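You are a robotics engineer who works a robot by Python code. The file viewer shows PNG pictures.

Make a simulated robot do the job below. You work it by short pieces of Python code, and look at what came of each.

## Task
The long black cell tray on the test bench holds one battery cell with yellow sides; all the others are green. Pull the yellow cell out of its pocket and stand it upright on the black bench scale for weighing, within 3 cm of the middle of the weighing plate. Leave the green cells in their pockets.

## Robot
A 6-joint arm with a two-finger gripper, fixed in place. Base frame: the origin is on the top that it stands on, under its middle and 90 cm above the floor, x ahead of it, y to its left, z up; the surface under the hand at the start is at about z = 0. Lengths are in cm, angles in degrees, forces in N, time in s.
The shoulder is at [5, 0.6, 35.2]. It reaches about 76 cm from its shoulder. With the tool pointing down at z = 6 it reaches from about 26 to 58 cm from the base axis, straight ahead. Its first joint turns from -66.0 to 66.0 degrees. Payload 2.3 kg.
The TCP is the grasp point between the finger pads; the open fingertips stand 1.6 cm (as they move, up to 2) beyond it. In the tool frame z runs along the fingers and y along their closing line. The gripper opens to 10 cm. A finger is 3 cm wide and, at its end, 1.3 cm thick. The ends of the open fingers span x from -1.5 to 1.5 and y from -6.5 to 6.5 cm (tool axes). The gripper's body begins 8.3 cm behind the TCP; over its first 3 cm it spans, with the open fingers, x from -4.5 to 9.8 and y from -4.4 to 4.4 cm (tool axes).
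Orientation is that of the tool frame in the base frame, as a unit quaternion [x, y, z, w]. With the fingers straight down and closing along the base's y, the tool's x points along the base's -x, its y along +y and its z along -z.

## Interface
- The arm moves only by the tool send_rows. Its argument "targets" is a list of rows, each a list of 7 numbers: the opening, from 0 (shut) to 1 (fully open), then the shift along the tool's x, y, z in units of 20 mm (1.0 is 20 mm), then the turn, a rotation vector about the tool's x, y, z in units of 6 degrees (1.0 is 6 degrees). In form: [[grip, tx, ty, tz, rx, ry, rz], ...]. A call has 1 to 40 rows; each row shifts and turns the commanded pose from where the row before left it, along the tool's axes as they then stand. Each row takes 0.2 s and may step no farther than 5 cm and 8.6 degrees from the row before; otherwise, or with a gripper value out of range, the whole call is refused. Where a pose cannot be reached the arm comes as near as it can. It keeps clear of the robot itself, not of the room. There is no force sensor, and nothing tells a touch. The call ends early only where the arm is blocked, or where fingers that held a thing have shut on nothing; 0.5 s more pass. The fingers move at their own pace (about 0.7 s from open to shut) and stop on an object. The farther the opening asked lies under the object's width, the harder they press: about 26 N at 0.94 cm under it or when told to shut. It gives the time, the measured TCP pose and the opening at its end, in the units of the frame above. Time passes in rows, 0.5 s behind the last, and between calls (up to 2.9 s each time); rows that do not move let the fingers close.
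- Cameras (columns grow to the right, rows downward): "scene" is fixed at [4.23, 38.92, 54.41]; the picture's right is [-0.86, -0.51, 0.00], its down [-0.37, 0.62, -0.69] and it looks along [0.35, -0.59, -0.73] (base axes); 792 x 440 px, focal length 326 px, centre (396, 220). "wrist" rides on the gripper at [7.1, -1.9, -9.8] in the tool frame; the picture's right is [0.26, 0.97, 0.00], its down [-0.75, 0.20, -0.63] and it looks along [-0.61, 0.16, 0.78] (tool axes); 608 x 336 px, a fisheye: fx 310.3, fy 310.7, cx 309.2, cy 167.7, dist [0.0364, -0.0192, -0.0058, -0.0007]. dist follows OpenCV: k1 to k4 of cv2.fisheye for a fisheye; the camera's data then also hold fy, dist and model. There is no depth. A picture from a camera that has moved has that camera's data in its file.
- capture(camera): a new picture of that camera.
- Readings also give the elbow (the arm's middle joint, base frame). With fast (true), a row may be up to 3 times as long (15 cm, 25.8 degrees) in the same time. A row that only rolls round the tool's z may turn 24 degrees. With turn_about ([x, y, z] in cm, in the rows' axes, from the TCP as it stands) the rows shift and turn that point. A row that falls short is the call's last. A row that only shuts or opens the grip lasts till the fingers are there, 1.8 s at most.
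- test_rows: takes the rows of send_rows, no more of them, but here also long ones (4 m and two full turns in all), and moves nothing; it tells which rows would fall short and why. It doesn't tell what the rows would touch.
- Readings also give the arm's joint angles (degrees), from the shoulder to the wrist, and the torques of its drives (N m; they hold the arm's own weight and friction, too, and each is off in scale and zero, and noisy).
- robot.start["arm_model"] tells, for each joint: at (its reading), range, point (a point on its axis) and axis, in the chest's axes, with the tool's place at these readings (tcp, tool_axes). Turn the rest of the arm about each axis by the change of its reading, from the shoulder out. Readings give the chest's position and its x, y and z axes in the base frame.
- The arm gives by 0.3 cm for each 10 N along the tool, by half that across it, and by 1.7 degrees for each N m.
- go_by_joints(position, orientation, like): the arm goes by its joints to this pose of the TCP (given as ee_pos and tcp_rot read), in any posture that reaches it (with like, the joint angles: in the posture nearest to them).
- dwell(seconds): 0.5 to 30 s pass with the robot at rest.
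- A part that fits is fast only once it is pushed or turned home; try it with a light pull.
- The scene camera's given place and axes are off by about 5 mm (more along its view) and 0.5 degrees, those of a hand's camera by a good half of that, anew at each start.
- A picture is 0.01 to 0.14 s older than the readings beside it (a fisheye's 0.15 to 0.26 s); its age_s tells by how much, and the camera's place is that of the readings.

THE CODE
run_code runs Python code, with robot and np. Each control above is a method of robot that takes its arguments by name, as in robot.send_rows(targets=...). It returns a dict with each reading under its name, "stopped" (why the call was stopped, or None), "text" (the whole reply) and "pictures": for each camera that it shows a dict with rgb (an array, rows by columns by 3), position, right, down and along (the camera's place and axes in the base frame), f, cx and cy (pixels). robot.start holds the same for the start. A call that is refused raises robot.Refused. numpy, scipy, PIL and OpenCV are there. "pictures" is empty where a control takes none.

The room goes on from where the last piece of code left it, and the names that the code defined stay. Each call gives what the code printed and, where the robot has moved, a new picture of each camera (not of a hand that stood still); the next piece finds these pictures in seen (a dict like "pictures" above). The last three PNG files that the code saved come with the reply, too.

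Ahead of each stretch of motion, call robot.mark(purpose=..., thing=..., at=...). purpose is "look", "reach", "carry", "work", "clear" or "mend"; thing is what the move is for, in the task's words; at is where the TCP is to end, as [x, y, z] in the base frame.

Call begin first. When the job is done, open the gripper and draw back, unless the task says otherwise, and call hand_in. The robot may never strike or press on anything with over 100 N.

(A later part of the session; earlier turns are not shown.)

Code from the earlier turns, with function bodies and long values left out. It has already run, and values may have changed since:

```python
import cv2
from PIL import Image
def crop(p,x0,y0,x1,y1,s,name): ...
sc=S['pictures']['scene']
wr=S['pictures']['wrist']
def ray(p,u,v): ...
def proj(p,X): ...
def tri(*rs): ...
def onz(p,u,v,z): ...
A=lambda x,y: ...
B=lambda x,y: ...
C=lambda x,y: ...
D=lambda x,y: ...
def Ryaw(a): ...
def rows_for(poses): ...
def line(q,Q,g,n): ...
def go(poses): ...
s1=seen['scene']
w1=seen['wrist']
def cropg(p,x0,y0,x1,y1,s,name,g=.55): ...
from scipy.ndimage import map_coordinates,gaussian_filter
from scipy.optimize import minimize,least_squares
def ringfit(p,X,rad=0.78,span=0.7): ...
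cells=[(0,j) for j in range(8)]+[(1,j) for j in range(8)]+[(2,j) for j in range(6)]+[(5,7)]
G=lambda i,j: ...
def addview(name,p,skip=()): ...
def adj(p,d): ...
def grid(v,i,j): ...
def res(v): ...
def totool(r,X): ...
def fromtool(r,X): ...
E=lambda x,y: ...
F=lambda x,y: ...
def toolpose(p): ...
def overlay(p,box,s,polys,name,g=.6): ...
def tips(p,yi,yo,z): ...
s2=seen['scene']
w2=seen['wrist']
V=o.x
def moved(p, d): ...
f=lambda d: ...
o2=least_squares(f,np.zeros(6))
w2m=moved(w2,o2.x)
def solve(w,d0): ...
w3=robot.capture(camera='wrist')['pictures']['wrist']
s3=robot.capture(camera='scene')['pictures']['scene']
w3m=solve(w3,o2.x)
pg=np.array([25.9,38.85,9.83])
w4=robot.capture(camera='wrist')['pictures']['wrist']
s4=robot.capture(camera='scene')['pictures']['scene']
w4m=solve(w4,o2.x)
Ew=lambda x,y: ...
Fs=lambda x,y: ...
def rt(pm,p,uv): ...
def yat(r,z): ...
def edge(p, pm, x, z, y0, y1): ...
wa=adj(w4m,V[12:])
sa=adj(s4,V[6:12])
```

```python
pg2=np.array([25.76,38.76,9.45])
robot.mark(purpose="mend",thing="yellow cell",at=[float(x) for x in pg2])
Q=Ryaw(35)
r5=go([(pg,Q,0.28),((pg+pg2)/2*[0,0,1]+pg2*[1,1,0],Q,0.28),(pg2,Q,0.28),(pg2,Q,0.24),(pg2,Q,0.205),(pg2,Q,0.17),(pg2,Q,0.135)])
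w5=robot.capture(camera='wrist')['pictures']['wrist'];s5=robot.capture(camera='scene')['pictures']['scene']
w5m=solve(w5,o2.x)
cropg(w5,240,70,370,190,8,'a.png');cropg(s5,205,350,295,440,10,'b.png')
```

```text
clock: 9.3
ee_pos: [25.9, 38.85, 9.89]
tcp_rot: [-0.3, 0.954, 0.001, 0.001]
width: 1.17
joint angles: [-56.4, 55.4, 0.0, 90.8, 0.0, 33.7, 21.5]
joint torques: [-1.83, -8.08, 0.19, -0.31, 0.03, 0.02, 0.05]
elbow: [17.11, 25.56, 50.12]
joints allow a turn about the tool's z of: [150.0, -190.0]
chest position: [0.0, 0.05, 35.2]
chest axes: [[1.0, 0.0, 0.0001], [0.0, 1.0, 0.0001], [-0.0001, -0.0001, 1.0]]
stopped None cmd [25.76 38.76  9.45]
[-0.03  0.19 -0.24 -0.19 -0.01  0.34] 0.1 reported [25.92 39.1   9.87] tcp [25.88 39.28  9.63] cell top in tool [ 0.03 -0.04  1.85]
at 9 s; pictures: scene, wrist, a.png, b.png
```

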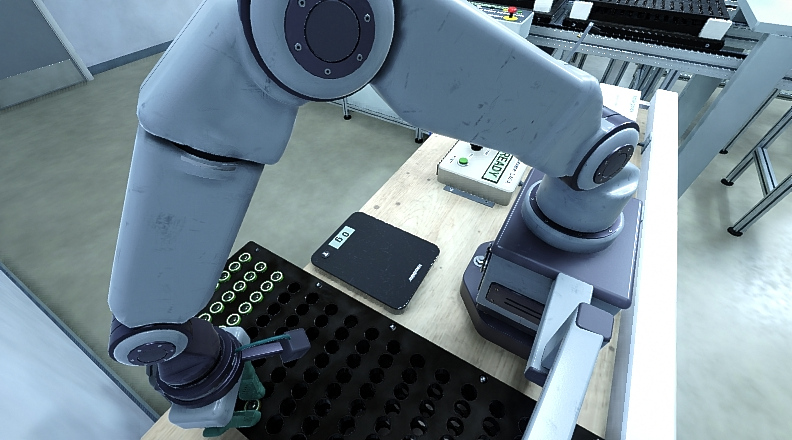

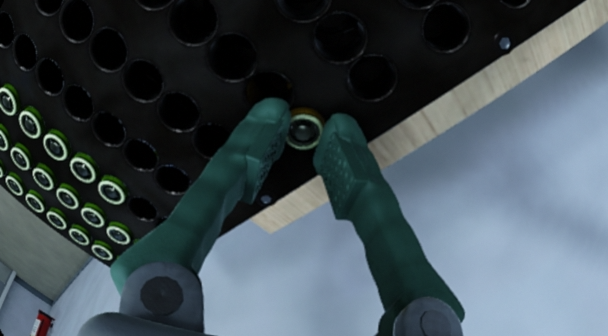

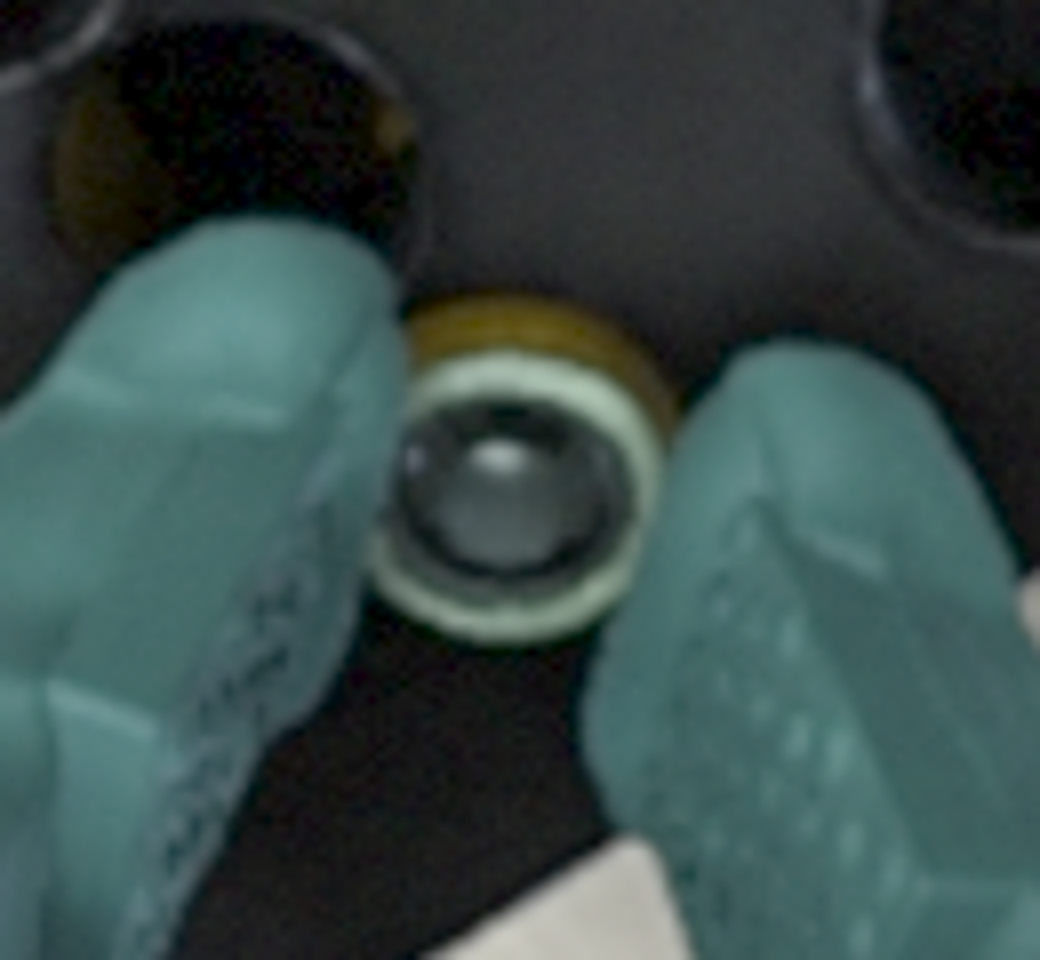

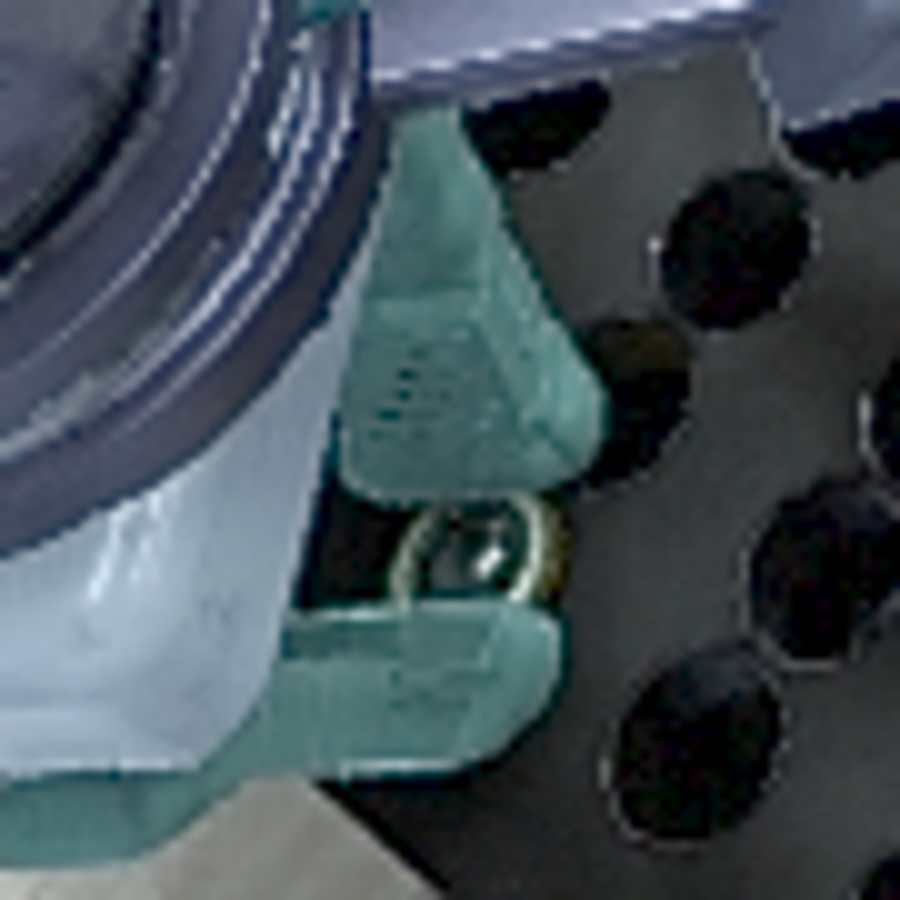

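```python
def gray(p): return ((p['rgb'].mean(2)/255)**.5*255).astype('uint8')
def enh(p):
    g=(p['rgb'].mean(2)/255)**.5; g=gaussian_filter(g,1.0); g=g-gaussian_filter(g,12)
    return np.clip(128+g*350,0,255).astype('uint8')
ref=adj(w2m,V[12:])
pts=[];
for i in range(0,8):
    for j in range(8):
        X=grid(V,i,j)
        if (i,j) not in cells: X[2]=7.35
        pts.append(X)
pts+=[onz(ref,502,38,7.5),onz(ref,272,229,0),onz(ref,25,290,-60),onz(ref,45,322,-60),onz(ref,12,262,-80)]
pts=np.array(pts);uv=proj(ref,pts)
def fmask(p):
    a=p['rgb'].astype(int);m=((a[...,1]-a[...,0]>14)&(a[...,2]-a[...,0]>8)&(a[...,1]>=a[...,2])).astype('uint8')
    return cv2.dilate(cv2.morphologyEx(m,cv2.MORPH_OPEN,np.ones((7,7))),np.ones((25,25)))
def relpose(w,d0=None):
    m=fmask(w)|fmask(w2)
    ok=np.array([8<u<600 and 8<v<330 and not m[int(v),int(u)] for u,v in uv])
    p0=uv[ok].astype('float32');p1,st,er=cv2.calcOpticalFlowPyrLK(enh(w2),enh(w),p0[:,None],None,winSize=(31,31),maxLevel=1)
    st=st[:,0]>0;p1=p1[:,0]
    f=lambda d:(proj(adj(moved(w2m,d),V[12:]),pts[ok][st])-p1[st]).ravel()
    o=least_squares(f,np.zeros(6),loss='soft_l1',f_scale=.1);Rt=toolpose(w2m)[1]
    print(st.sum(),'base',o.x.round(3),'tool',(Rt.T@o.x[:3]).round(3),(Rt.T@o.x[3:]).round(3),np.median(abs(o.fun)).round(3))
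for w in(w3,w4,w5):relpose(w)
# hinge
for u in((161,295),(430,324)):
    r=rt(w2m,ref,u);print([ (r[0]+r[1]*(x-r[0][0])/r[1][0]).round(2) for x in(1.3,1.6,1.9)])
# bench front edge
def edgeplane(p,xs,ys,z):
    out=[]
    for y in ys:
        xx=np.linspace(xs[0],xs[1],200);acc=0
        for dy in np.linspace(-.3,.3,7):
            q=proj(p,np.stack([xx,0*xx+y+dy,0*xx+z],1));a=p['rgb'].astype(float)
            acc=acc+map_coordinates(a[...,0]-(a[...,2] if y>30 else 0),[q[:,1],q[:,0]],order=1)
        out.append(xx[np.argmin(np.gradient(gaussian_filter(acc,5)))].round(2))
    return [float(x) for x in out]
for z in(-.5,0,.5):
    print(z,edgeplane(adj(sc,V[6:12]),(37,41),(-15,-10,-5,41.5,42.5),z),edgeplane(adj(wr,V[12:]),(37,41),(-15,-10,-5,17),z),edgeplane(adj(w1,V[12:]),(37,41),(47,48),z),edgeplane(ref,(37,41),(48,49),z))
print(onz(ref,272,230,0),onz(adj(w1,V[12:]),278.5,194.5,0))
cropg(s5,80,0,660,440,2,'a.png')
```

```text
35 base [ 0.079 -0.049 -0.032 -0.126  0.092 -0.025] tool [-0.036 -0.085  0.032] [0.05  0.148 0.025] 0.045
34 base [ 0.013 -0.137  0.06  -0.02  -0.017 -0.051] tool [ 0.069 -0.119 -0.06 ] [ 0.026 -0.002  0.051] 0.055
34 base [-0.002 -0.252 -0.079 -0.206  0.133 -0.053] tool [ 0.147 -0.205  0.079] [0.092 0.228 0.052] 0.066
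[array([ 1.3 , -3.2 , -7.32]), array([ 1.6 , -3.13, -7.45]), array([ 1.9 , -3.05, -7.59])]
[array([ 1.3 ,  2.92, -7.29]), array([ 1.6 ,  2.69, -7.43]), array([ 1.9 ,  2.46, -7.56])]
-0.5 [39.97, 39.99, 40.02, 40.26, 40.08] [39.85, 39.89, 39.95, 40.1] [40.08, 40.06] [39.95, 39.93]
0 [39.63, 39.69, 39.67, 39.91, 39.73] [39.73, 39.77, 39.83, 39.97] [39.71, 39.69] [39.47, 39.45]
0.5 [39.29, 39.37, 39.33, 40.82, 39.41] [39.59, 39.63, 39.69, 39.83] [39.35, 39.31] [38.99, 38.99]
[39.08 49.92  0.  ] [39.61 49.92  0.  ]
at 9 s; pictures: a.png
```

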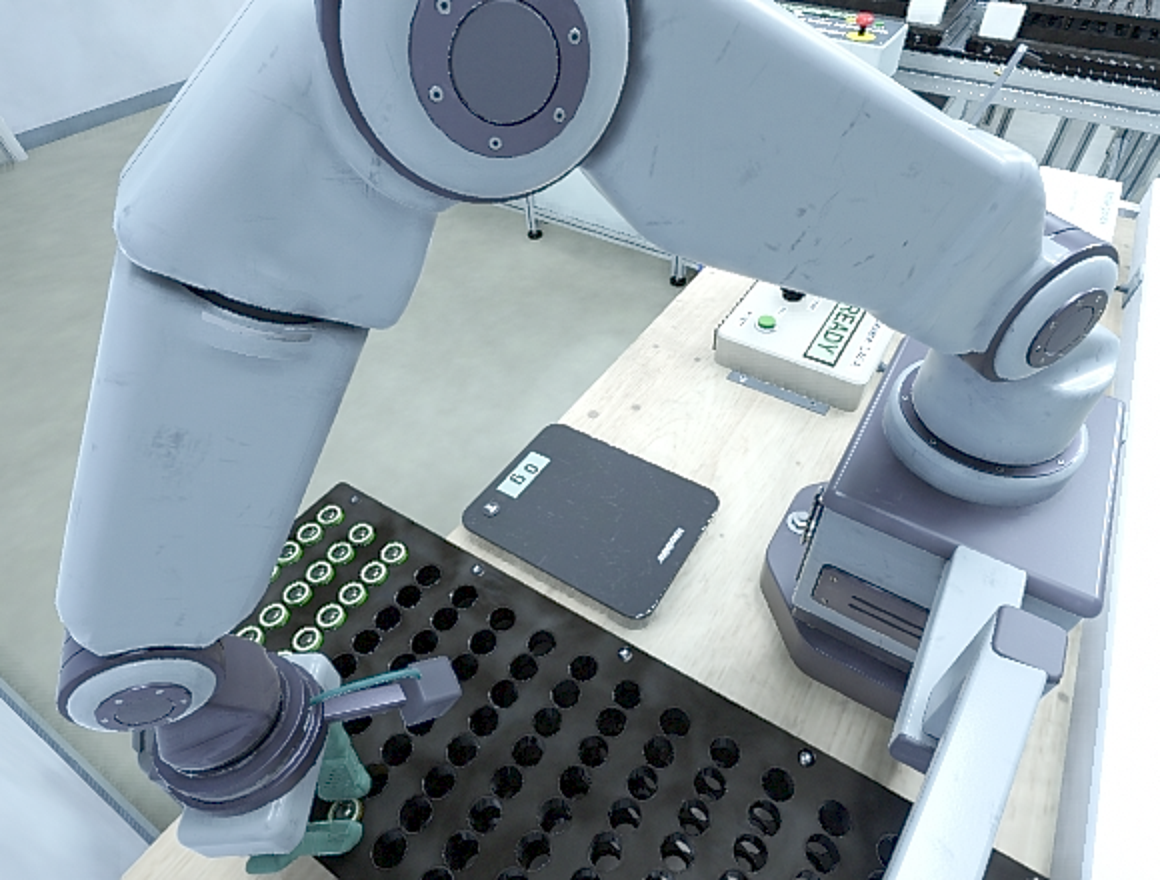

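```python
cams={'sc':adj(sc,V[6:12]),'wr':adj(wr,V[12:]),'w1':adj(w1,V[12:]),'w2':adj(w2m,V[12:])}
def edgey(p,xs,z,y0,y1,sgn=1):
    out=[]
    for x in xs:
        yy=np.linspace(y0,y1,300);acc=0
        for dx in np.linspace(-.5,.5,11):
            q=proj(p,np.stack([0*yy+x+dx,yy,0*yy+z],1));a=p['rgb'].astype(float).mean(2)
            acc=acc+map_coordinates(a,[q[:,1],q[:,0]],order=1)
        out.append(float(yy[np.argmax(sgn*np.gradient(gaussian_filter(acc,8)))].round(2)))
    return out
for z in(7.2,7.4,7.6):
    print(z,'sc',edgey(cams['sc'],(28,32,42,46),z,41.3,42.6),'wr',edgey(cams['wr'],(28,32,42,46),z,41.3,42.6),'w1',edgey(cams['w1'],(20,24,28),z,41.3,42.6),'w2',edgey(cams['w2'],(18,22,29),z,41.3,42.6))
# rectified views of the plane around the cell
def rect(p,z,g=.4):
    xs=np.linspace(20,32,720);ys=np.linspace(43,33,600);Xg,Yg=np.meshgrid(xs,ys)
    q=proj(p,np.stack([Xg.ravel(),Yg.ravel(),0*Xg.ravel()+z],1)).astype('float32')
    im=cv2.remap(((p['rgb']/255.)**g*255).astype('uint8'),q[:,0].reshape(Xg.shape),q[:,1].reshape(Xg.shape),cv2.INTER_CUBIC)
    for i in(4,5,6):
        for j in(5,6,7):
            X=grid(V,i,j);cv2.circle(im,(int((X[0]-20)*60),int((43-X[1])*60)),int(1.13*60),(255,0,0),1)
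    return im
Image.fromarray(np.vstack([np.hstack([rect(cams['sc'],7.35),rect(cams['wr'],7.35)]),np.hstack([rect(cams['w1'],7.35),rect(adj(w5m,V[12:]),7.35)])])).save('a.png')
cropg(w5,40,130,170,250,8,'b.png',.5)
```

```text
7.2 sc [41.99, 41.99, 42.0, 41.99] wr [42.23, 42.17, 42.09, 42.08] w1 [41.97, 41.98, 41.98] w2 [42.04, 42.03, 42.02]
7.4 sc [41.98, 41.98, 41.99, 41.97] wr [41.97, 41.92, 41.83, 41.81] w1 [41.87, 41.88, 41.89] w2 [41.91, 41.9, 41.9]
7.6 sc [41.97, 41.97, 41.97, 41.96] wr [41.72, 41.67, 41.58, 41.56] w1 [41.77, 41.79, 41.8] w2 [41.78, 41.77, 41.77]
at 9 s; pictures: a.png, b.png
```

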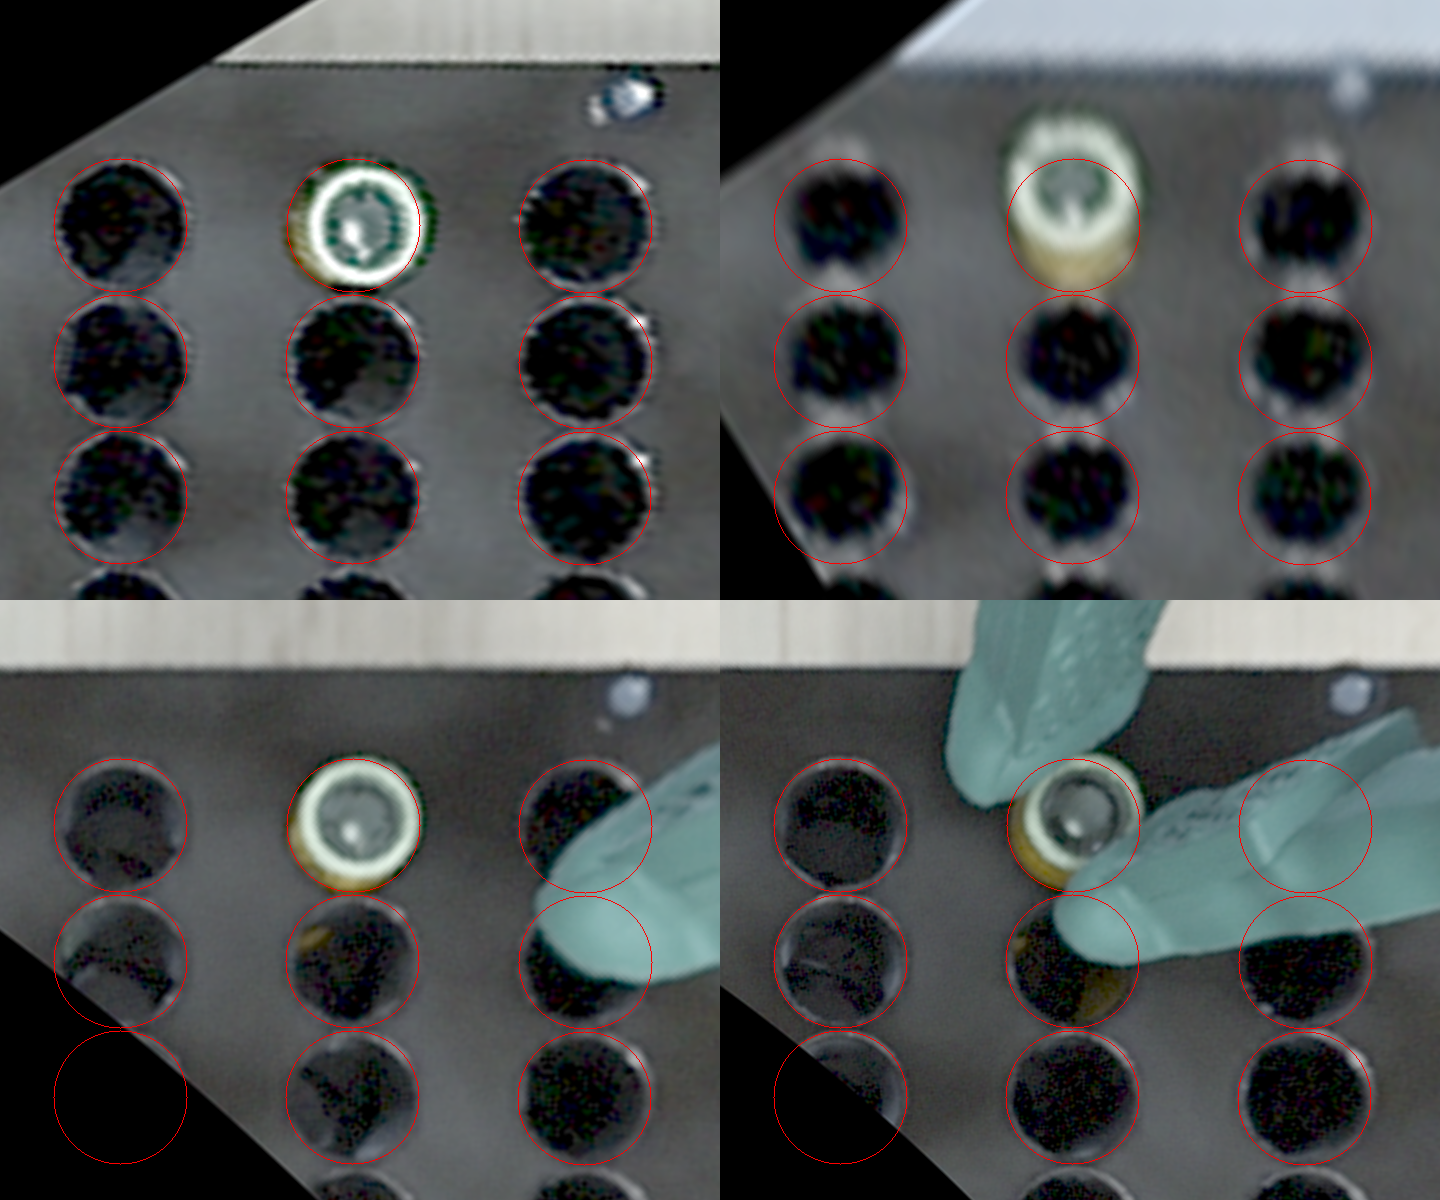

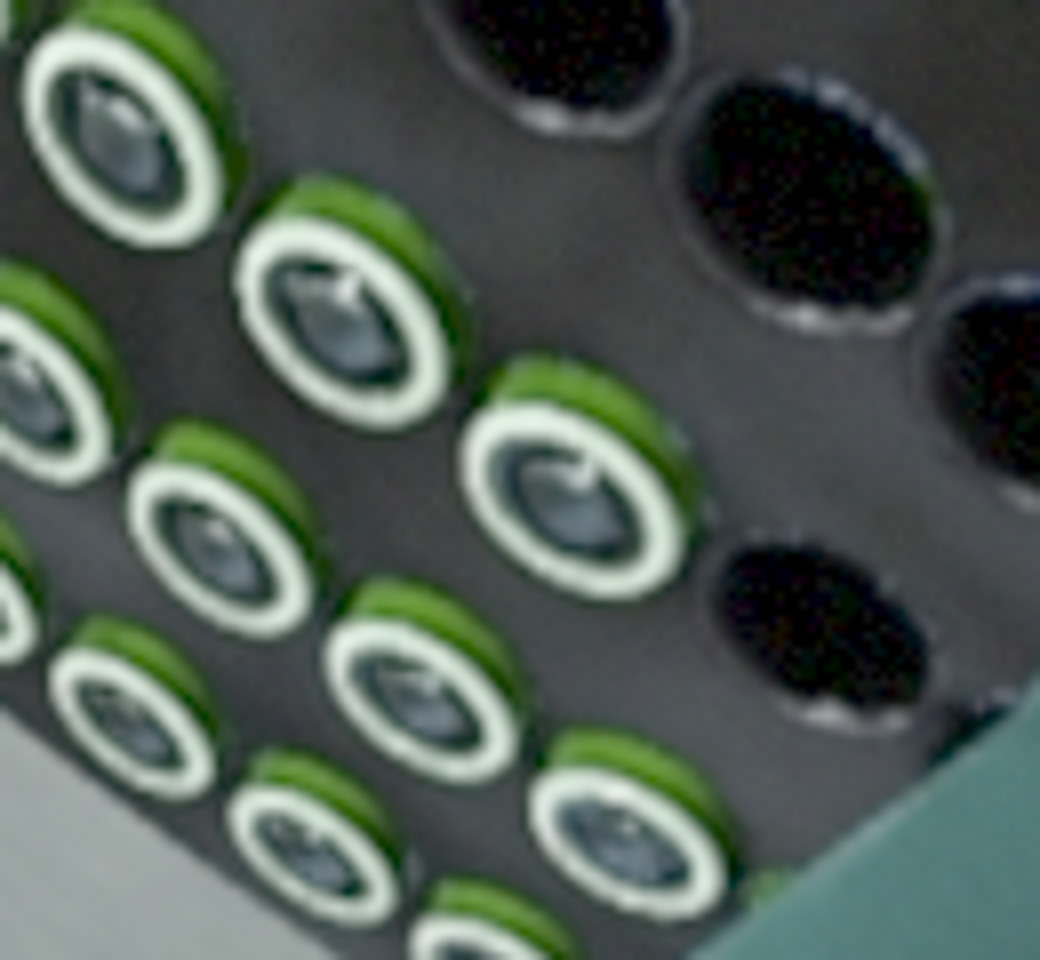

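```python
views=[(wr,sc,10.0),(w1,s1,3.68),(w2m,s2,3.68),(w3m,s3,3.01),(w4m,s4,0.0),(w5m,s5,1.17)]
def caps(par,wd,sg):
    r,zc,a,x0,y0,dw=par;L=zc+7.45
    y=wd/2+r+dw;z=-7.45+np.sqrt(L*L-(y-2.9)**2)
    return np.array([x0-a,y0+sg*y,z]),np.array([x0+a,y0+sg*y,z]),r
rng=np.random.default_rng(0);sph=rng.normal(size=(3000,3));sph/=np.linalg.norm(sph,axis=1)[:,None]
def draw(par,w,p,wd,box,s):
    x0,y0,x1,y1=box;t,Rt=toolpose(w)
    im=((p['rgb'][y0:y1,x0:x1]/255.)**.6*255).astype('uint8');im=cv2.resize(im,None,fx=s,fy=s,interpolation=cv2.INTER_CUBIC)
    for sg in(-1,1):
        a,b,r=caps(par,wd,sg);X=np.vstack([a+r*sph,b+r*sph])@Rt.T+t
        h=cv2.convexHull(((proj(p,X)-[x0,y0]+.5)*s).astype(np.int32));cv2.polylines(im,[h],True,(255,0,0),1,cv2.LINE_AA)
    return im
par=[.6,1.55,.9,0,-.03,0]
def sheet(par):
    Image.fromarray(np.vstack([np.hstack([draw(par,w,adj(w,V[12:]),wd,(220,80,390,190),4) for w,s,wd in vs]) for vs in(views[2:4],views[4:6])])).save('a.png')
    Image.fromarray(np.vstack([np.hstack([draw(par,w,adj(s,V[6:12]),wd,(215,370,285,440),8) for w,s,wd in vs]) for vs in(views[2:4],views[4:6])])).save('b.png')
    Image.fromarray(draw(par,wr,cams['sc'],10,(285,90,365,160),14)).save('c.png')
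sheet(par)
```

```text
at 9 s; pictures: a.png, b.png, c.png
```

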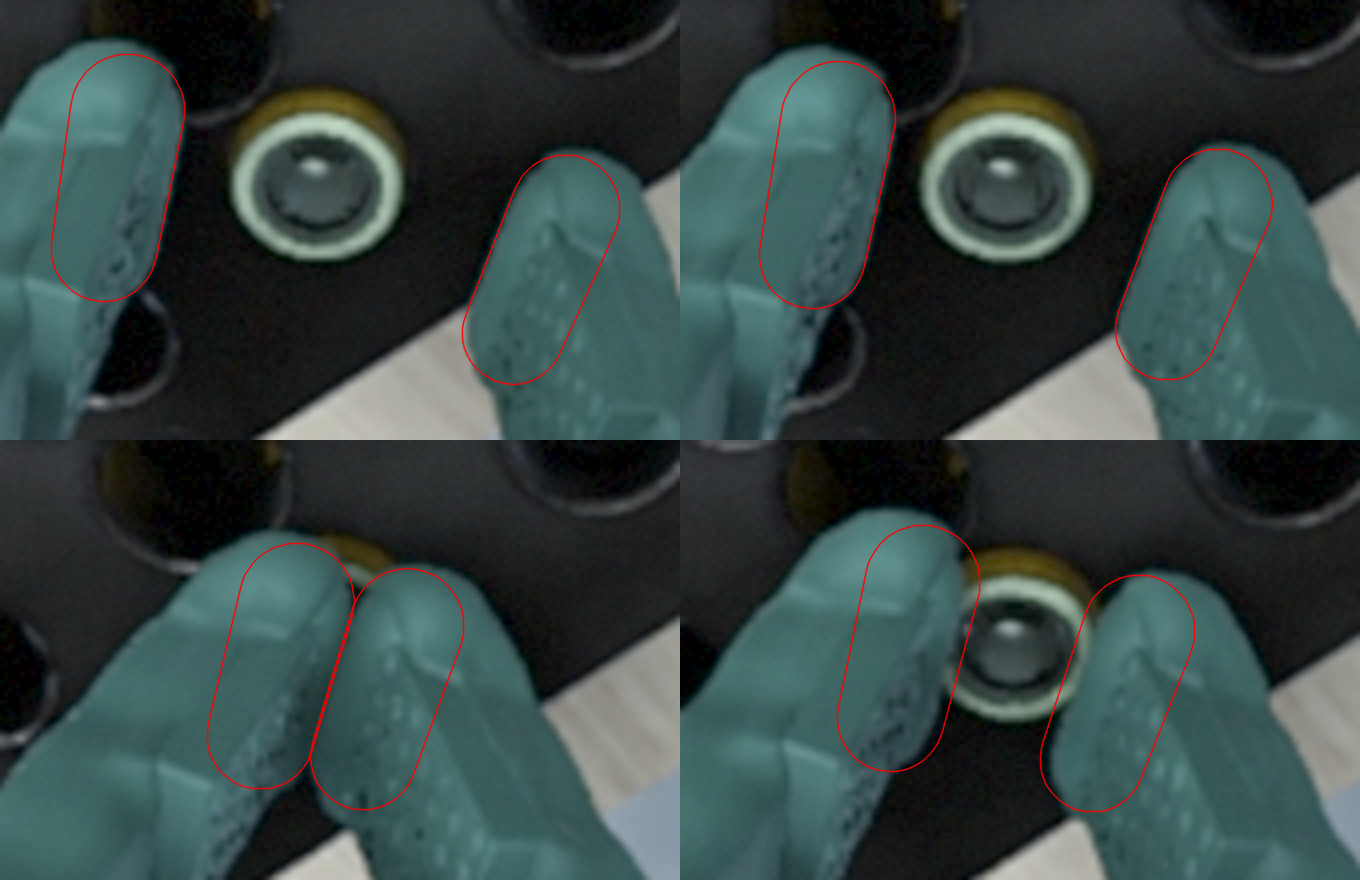

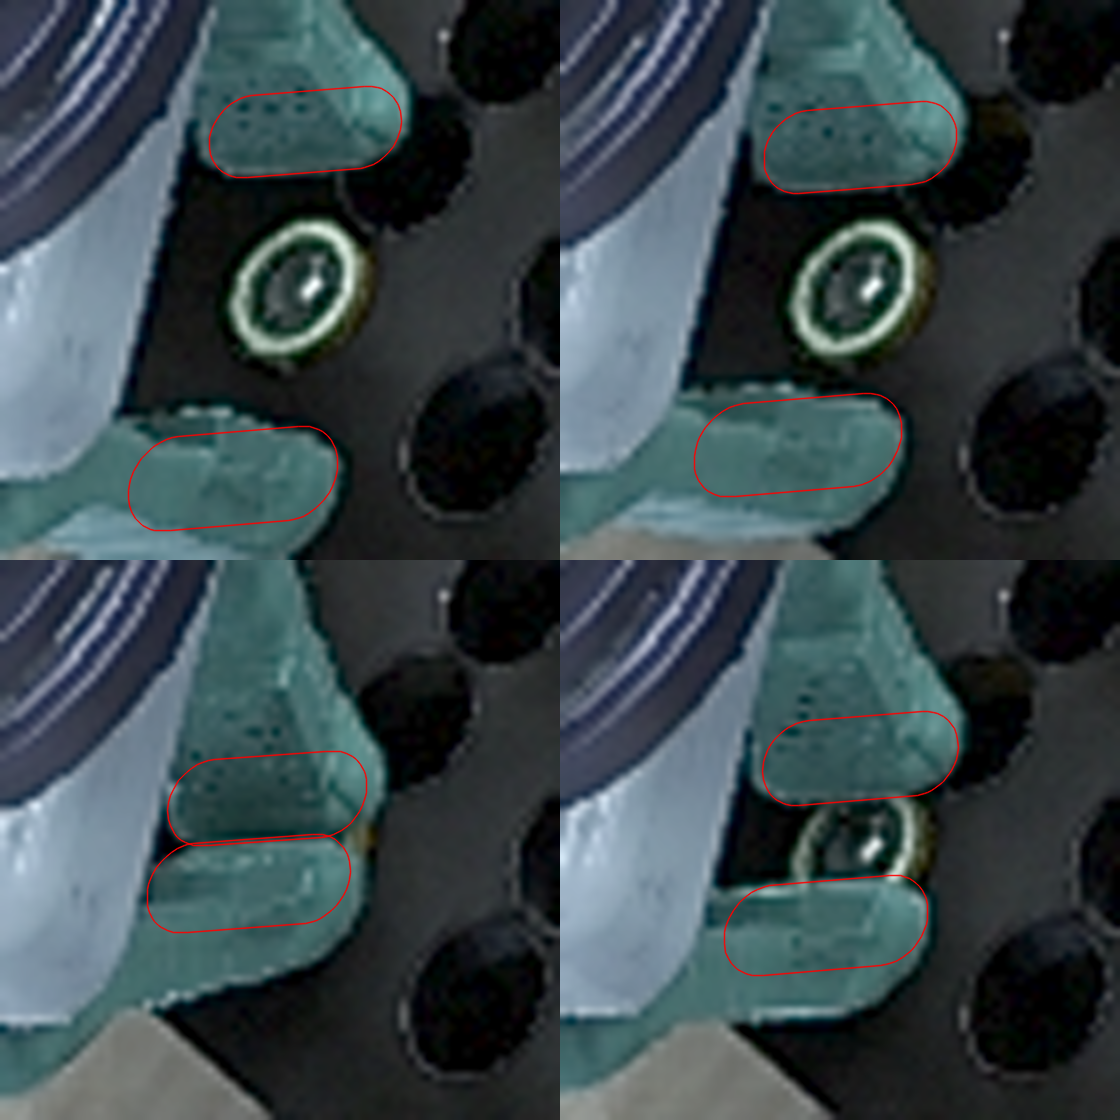

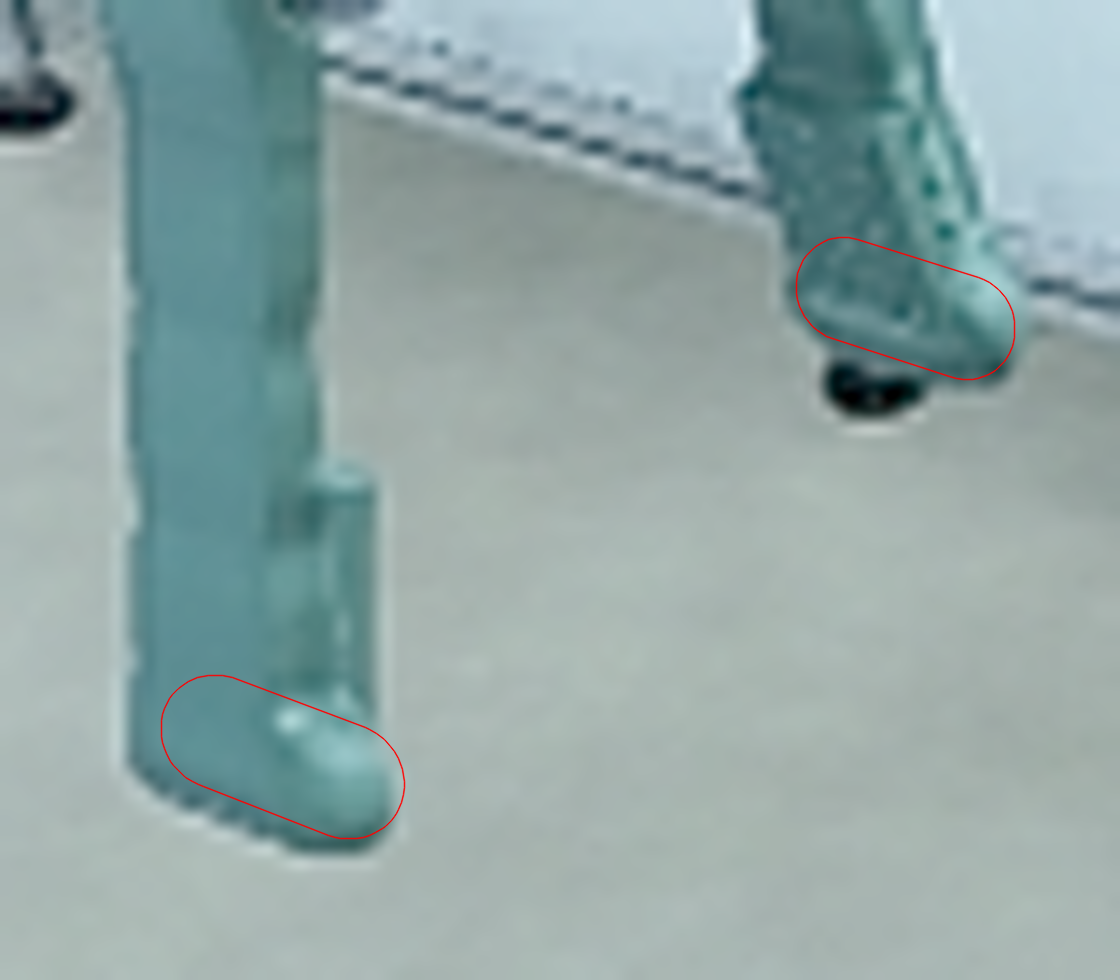

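```python
r=robot.dwell(seconds=0.5);print(r['text'])
w6=robot.capture(camera='wrist')['pictures']['wrist']
cropg(w6,240,70,370,190,8,'c.png')
views[5]=(w5m,s5,1.45)
par=[.75,1.62,.75,0.08,-.03,0]
sheet(par);cropg(w6,240,70,370,190,8,'c.png')
```

```text
clock: 9.8
ee_pos: [25.9, 38.86, 9.92]
tcp_rot: [-0.3, 0.954, 0.001, 0.001]
width: 1.17
joint angles: [-56.4, 55.3, 0.0, 90.8, 0.0, 33.7, 21.5]
joint torques: [-1.7, -7.48, 0.16, -0.35, 0.08, 0.04, 0.0]
elbow: [17.24, 25.75, 50.05]
chest position: [0.0, 0.05, 35.2]
chest axes: [[1.0, 0.0, 0.0001], [0.0, 1.0, 0.0001], [-0.0001, -0.0001, 1.0]]
at 10 s; pictures: scene, wrist, a.png, b.png, c.png
```

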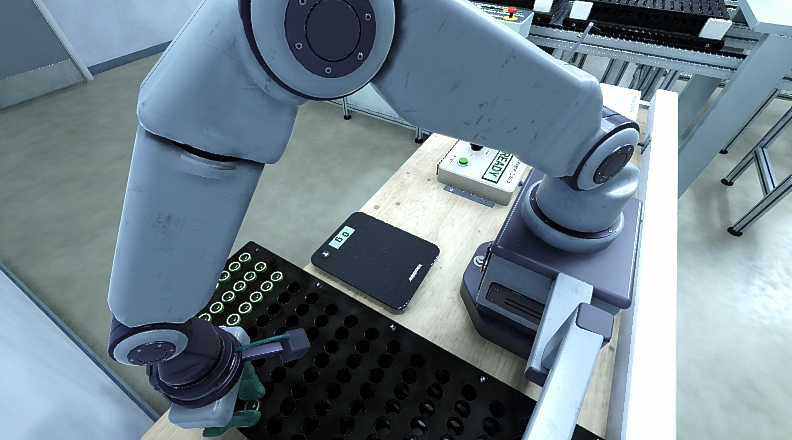

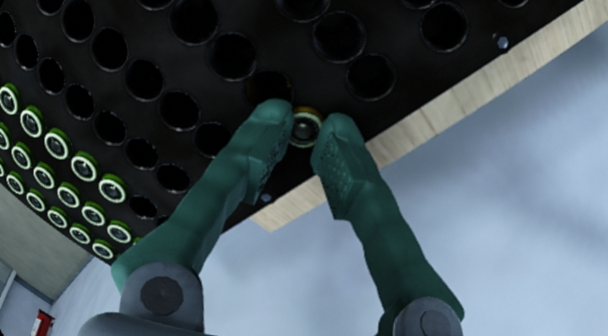

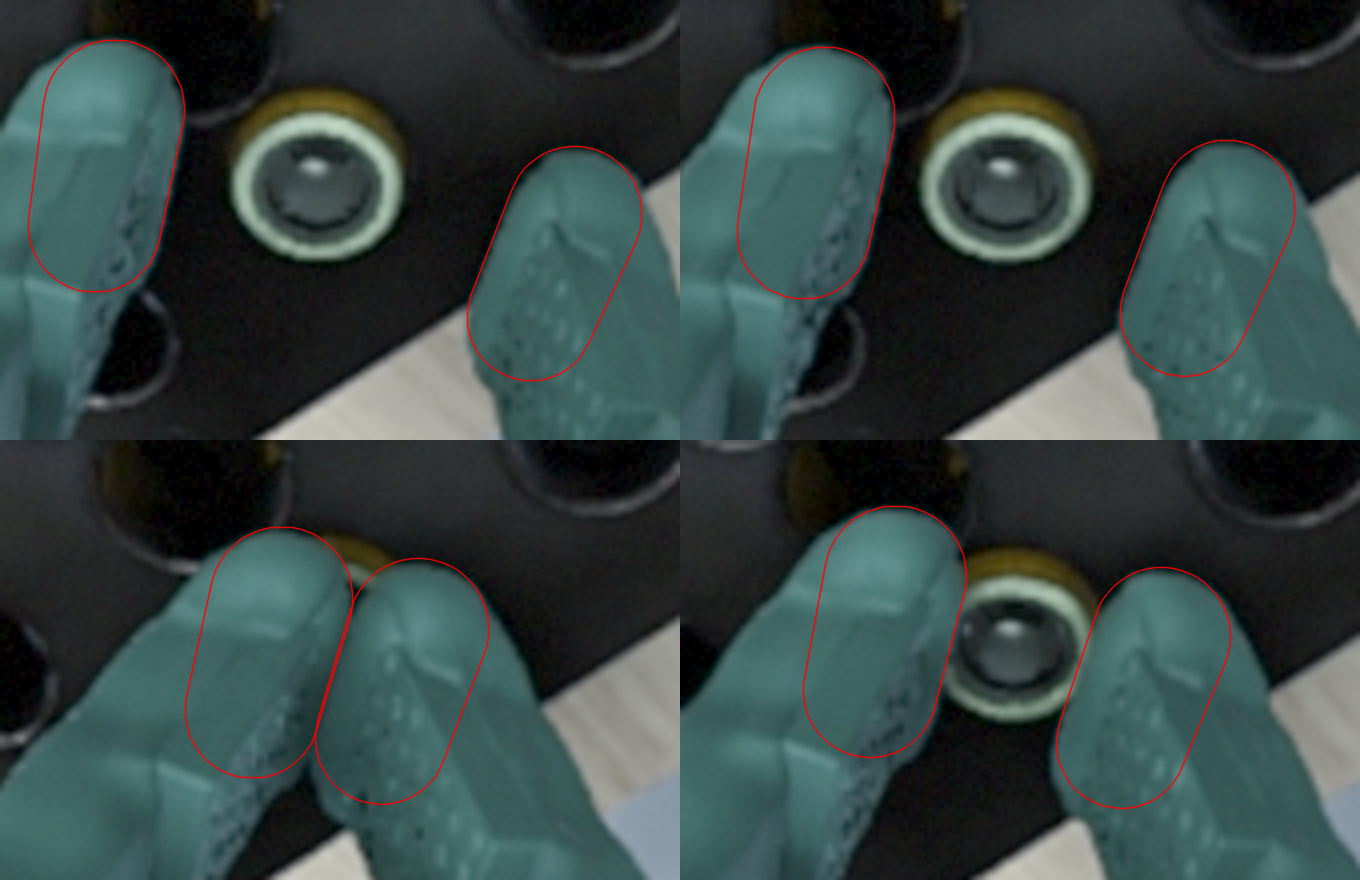

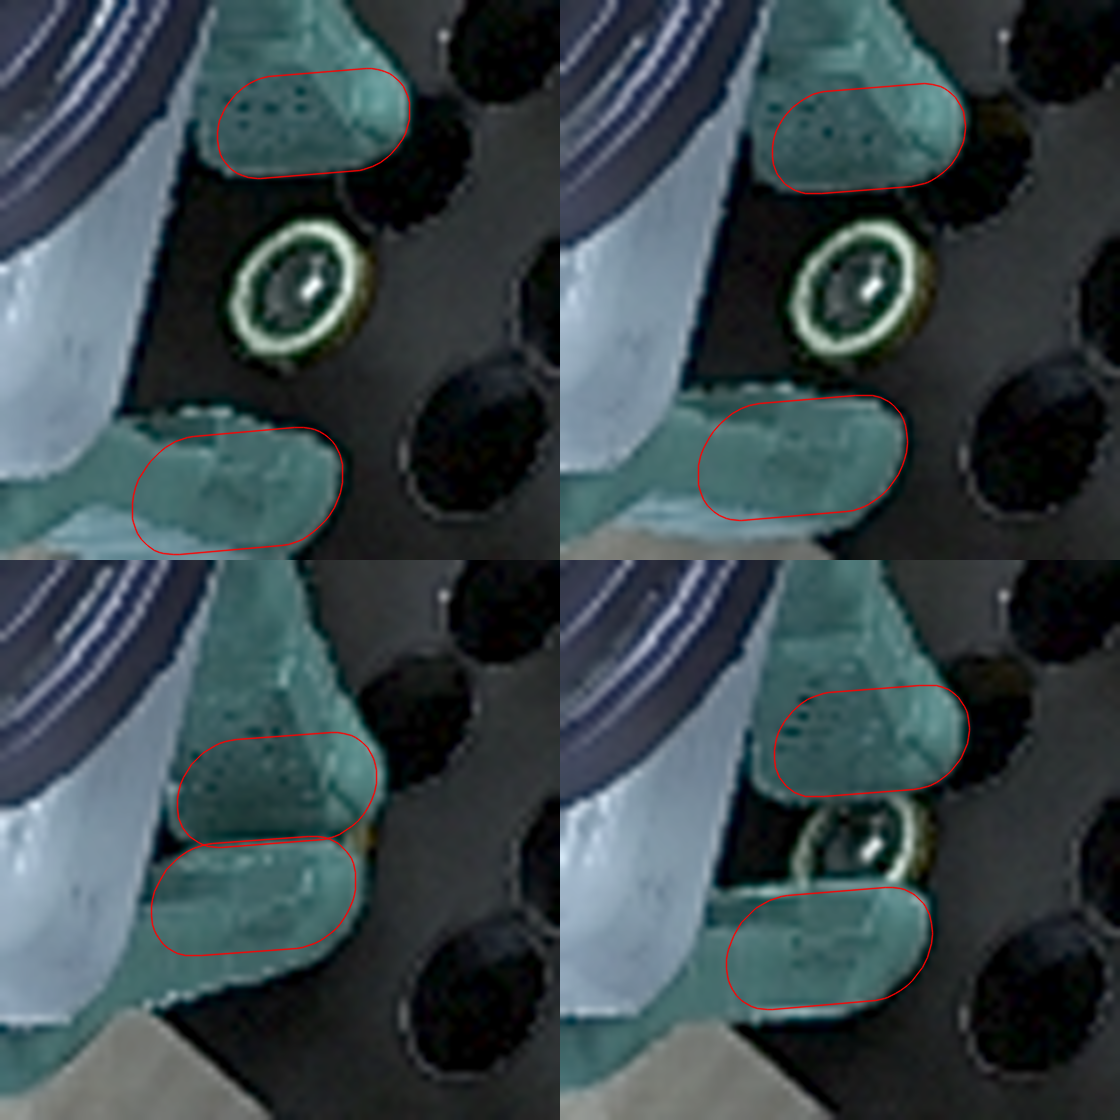

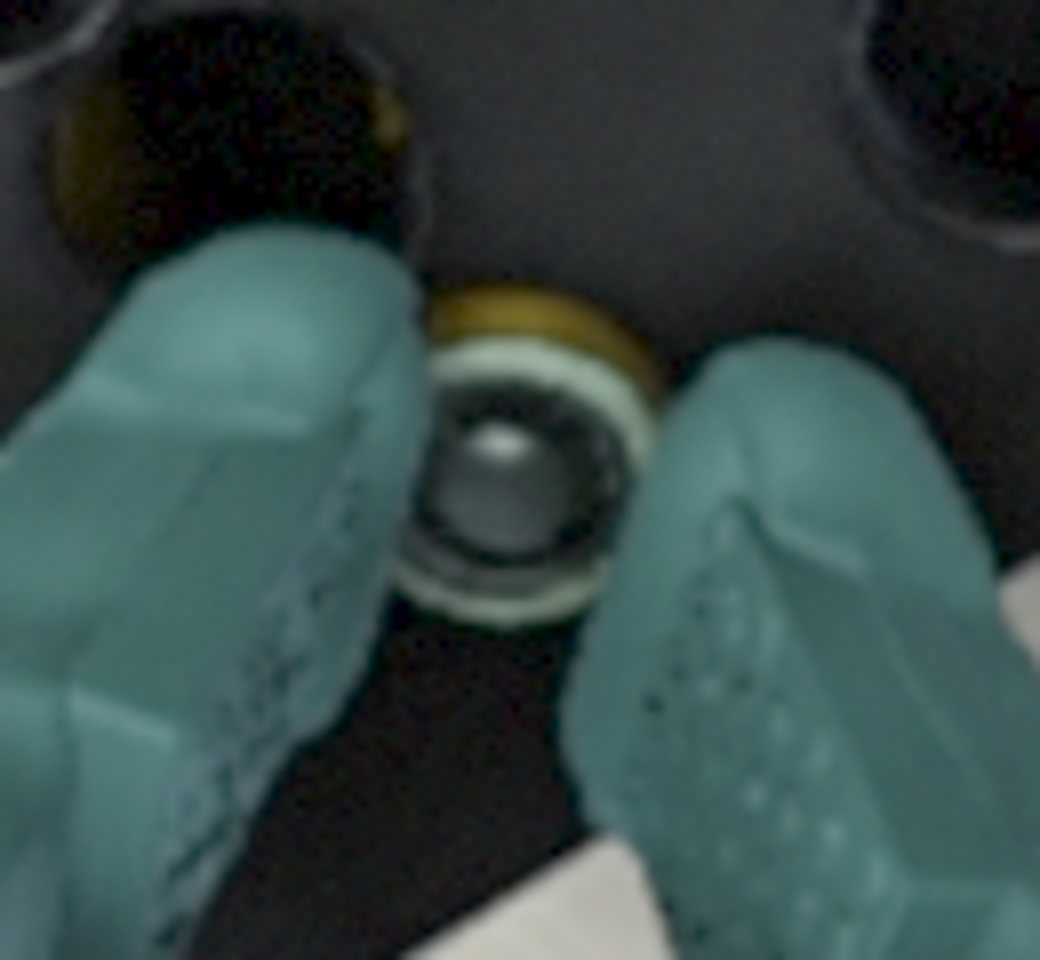

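```python
relpose(w6)
pg3=np.array([25.76,38.76,9.62])
robot.mark(purpose="mend",thing="yellow cell",at=[float(x) for x in pg3])
r7=go([(pg3,Q,0.235),(pg3,Q,0.235)])
w7=robot.capture(camera='wrist')['pictures']['wrist'];relpose(w7)
r8=go([(pg3,Q,0.18),(pg3,Q,0.18)])
w8=robot.capture(camera='wrist')['pictures']['wrist'];s8=robot.capture(camera='scene')['pictures']['scene'];relpose(w8)
cropg(w7,240,70,370,190,8,'a.png');cropg(w8,240,70,370,190,8,'b.png')
```

```text
34 base [-0.027 -0.254  0.064 -0.095  0.077 -0.052] tool [ 0.168 -0.192 -0.065] [0.034 0.118 0.051] 0.064
clock: 10.3
ee_pos: [25.86, 38.85, 9.96]
tcp_rot: [-0.3, 0.954, 0.0, 0.001]
width: 2.37
joint angles: [-56.4, 55.5, 0.0, 90.8, 0.0, 33.6, 21.5]
joint torques: [-1.22, -11.42, 0.13, -0.98, 0.07, -0.14, -0.08]
elbow: [17.39, 25.6, 49.96]
joints allow a turn about the tool's z of: [150.0, -190.0]
chest position: [0.0, 0.05, 35.2]
chest axes: [[1.0, 0.0, 0.0], [0.0, 1.0, 0.0], [0.0, 0.0, 1.0]]
stopped None cmd [25.76 38.76  9.62]
35 base [-0.017 -0.212  0.094 -0.041  0.018 -0.03 ] tool [ 0.136 -0.163 -0.095] [0.023 0.039 0.029] 0.074
clock: 11.2
ee_pos: [25.85, 38.84, 9.91]
tcp_rot: [-0.3, 0.954, 0.001, 0.0]
width: 1.81
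joint angles: [-56.4, 55.6, 0.0, 90.8, 0.0, 33.6, 21.5]
joint torques: [-1.35, -10.89, 0.17, -1.07, 0.0, -0.04, 0.0]
elbow: [17.11, 25.85, 50.05]
joints allow a turn about the tool's z of: [150.0, -190.0]
chest position: [0.0, 0.05, 35.2]
chest axes: [[1.0, 0.0, 0.0], [0.0, 1.0, 0.0], [0.0, 0.0, 1.0]]
stopped None cmd [25.76 38.76  9.62]
35 base [-0.055 -0.283 -0.12  -0.152  0.115 -0.054] tool [ 0.209 -0.199  0.119] [0.057 0.182 0.054] 0.075
at 11 s; pictures: scene, wrist, a.png, b.png
```

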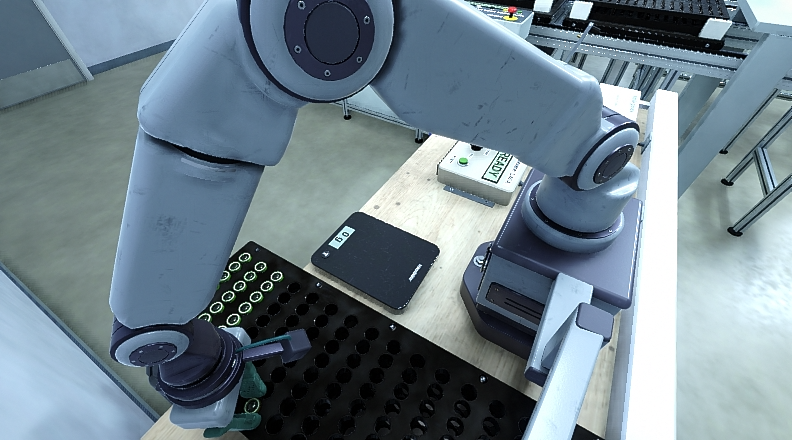

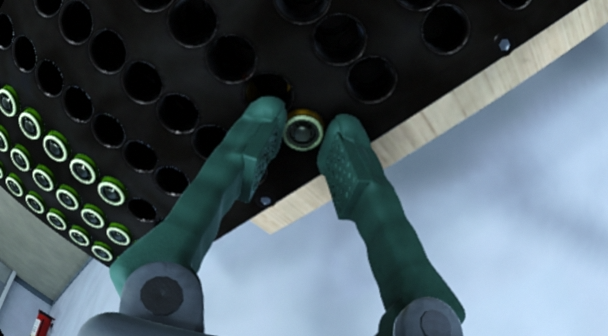

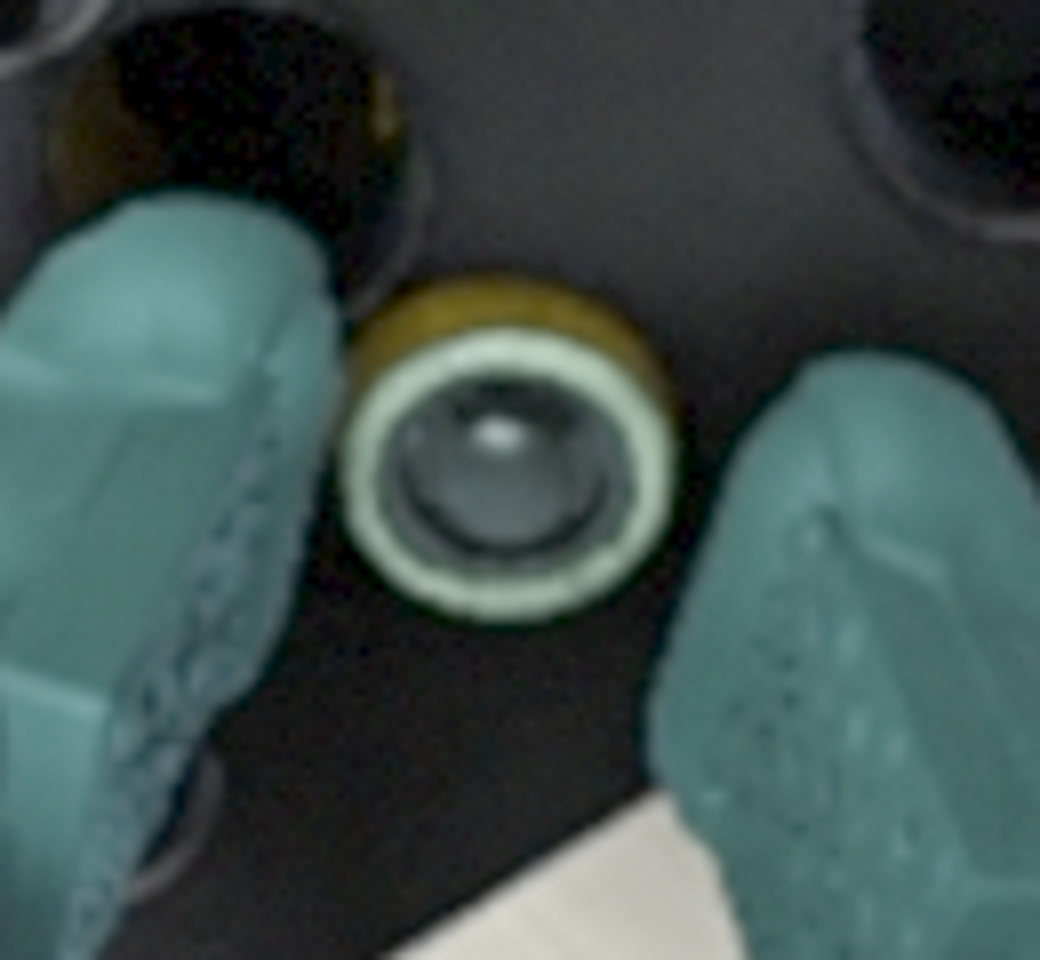

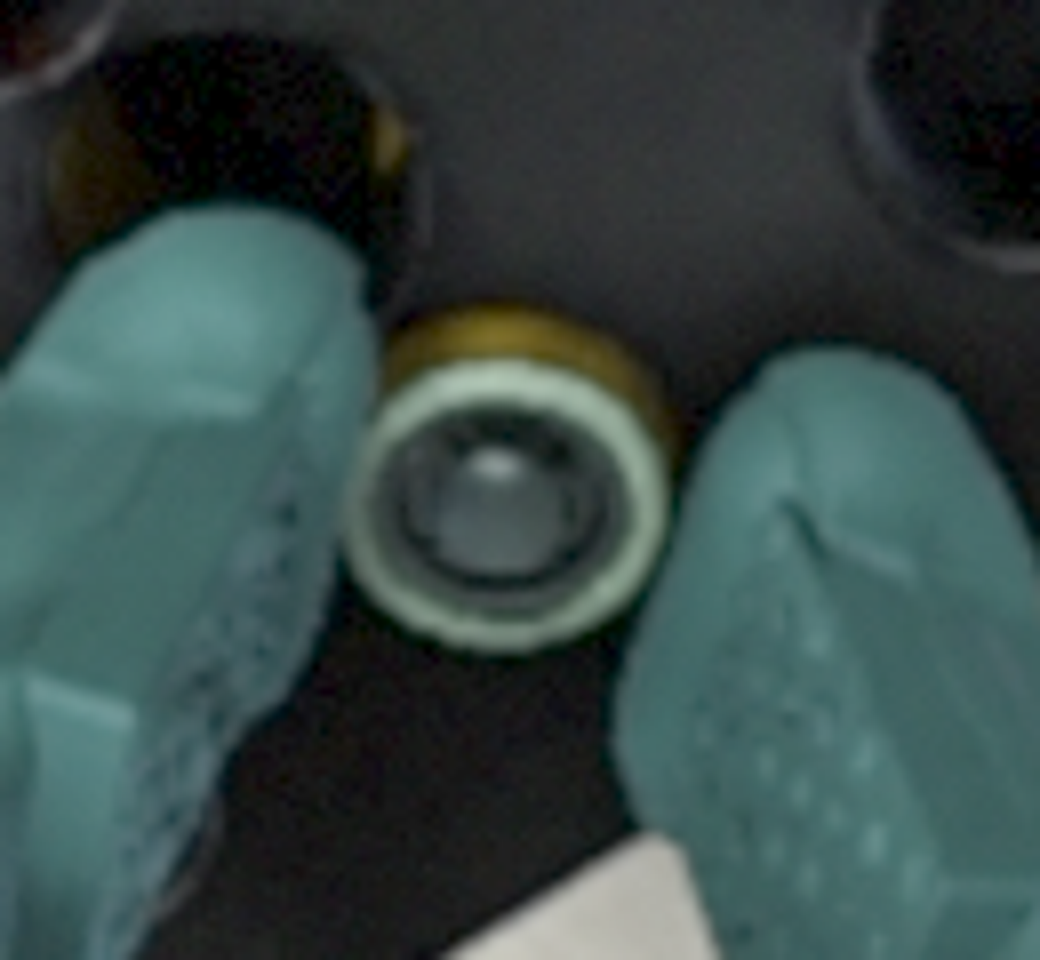

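```python
robot.mark(purpose="work",thing="yellow cell",at=[25.76,38.76,18.5])
r9=go(line([25.76,38.76,11.3],Q,0.18,5))
w9=robot.capture(camera='wrist')['pictures']['wrist'];s9=robot.capture(camera='scene')['pictures']['scene']
cropg(w9,240,70,370,190,8,'a.png');cropg(s9,205,350,295,440,10,'b.png')
```

```text
clock: 12.6
ee_pos: [25.72, 38.76, 11.45]
tcp_rot: [-0.3, 0.954, 0.001, 0.001]
width: 1.73
joint angles: [-56.5, 53.2, 0.0, 91.4, 0.0, 35.4, 21.6]
joint torques: [-1.62, -12.4, 0.13, -1.43, 0.04, 0.15, 0.01]
elbow: [16.81, 25.45, 50.91]
joints allow a turn about the tool's z of: [150.0, -190.0]
chest position: [0.0, 0.05, 35.2]
chest axes: [[1.0, 0.0, 0.0], [0.0, 1.0, 0.0], [0.0, 0.0, 1.0]]
stopped None cmd [25.76 38.76 11.3 ]
at 13 s; pictures: scene, wrist, a.png, b.png
```

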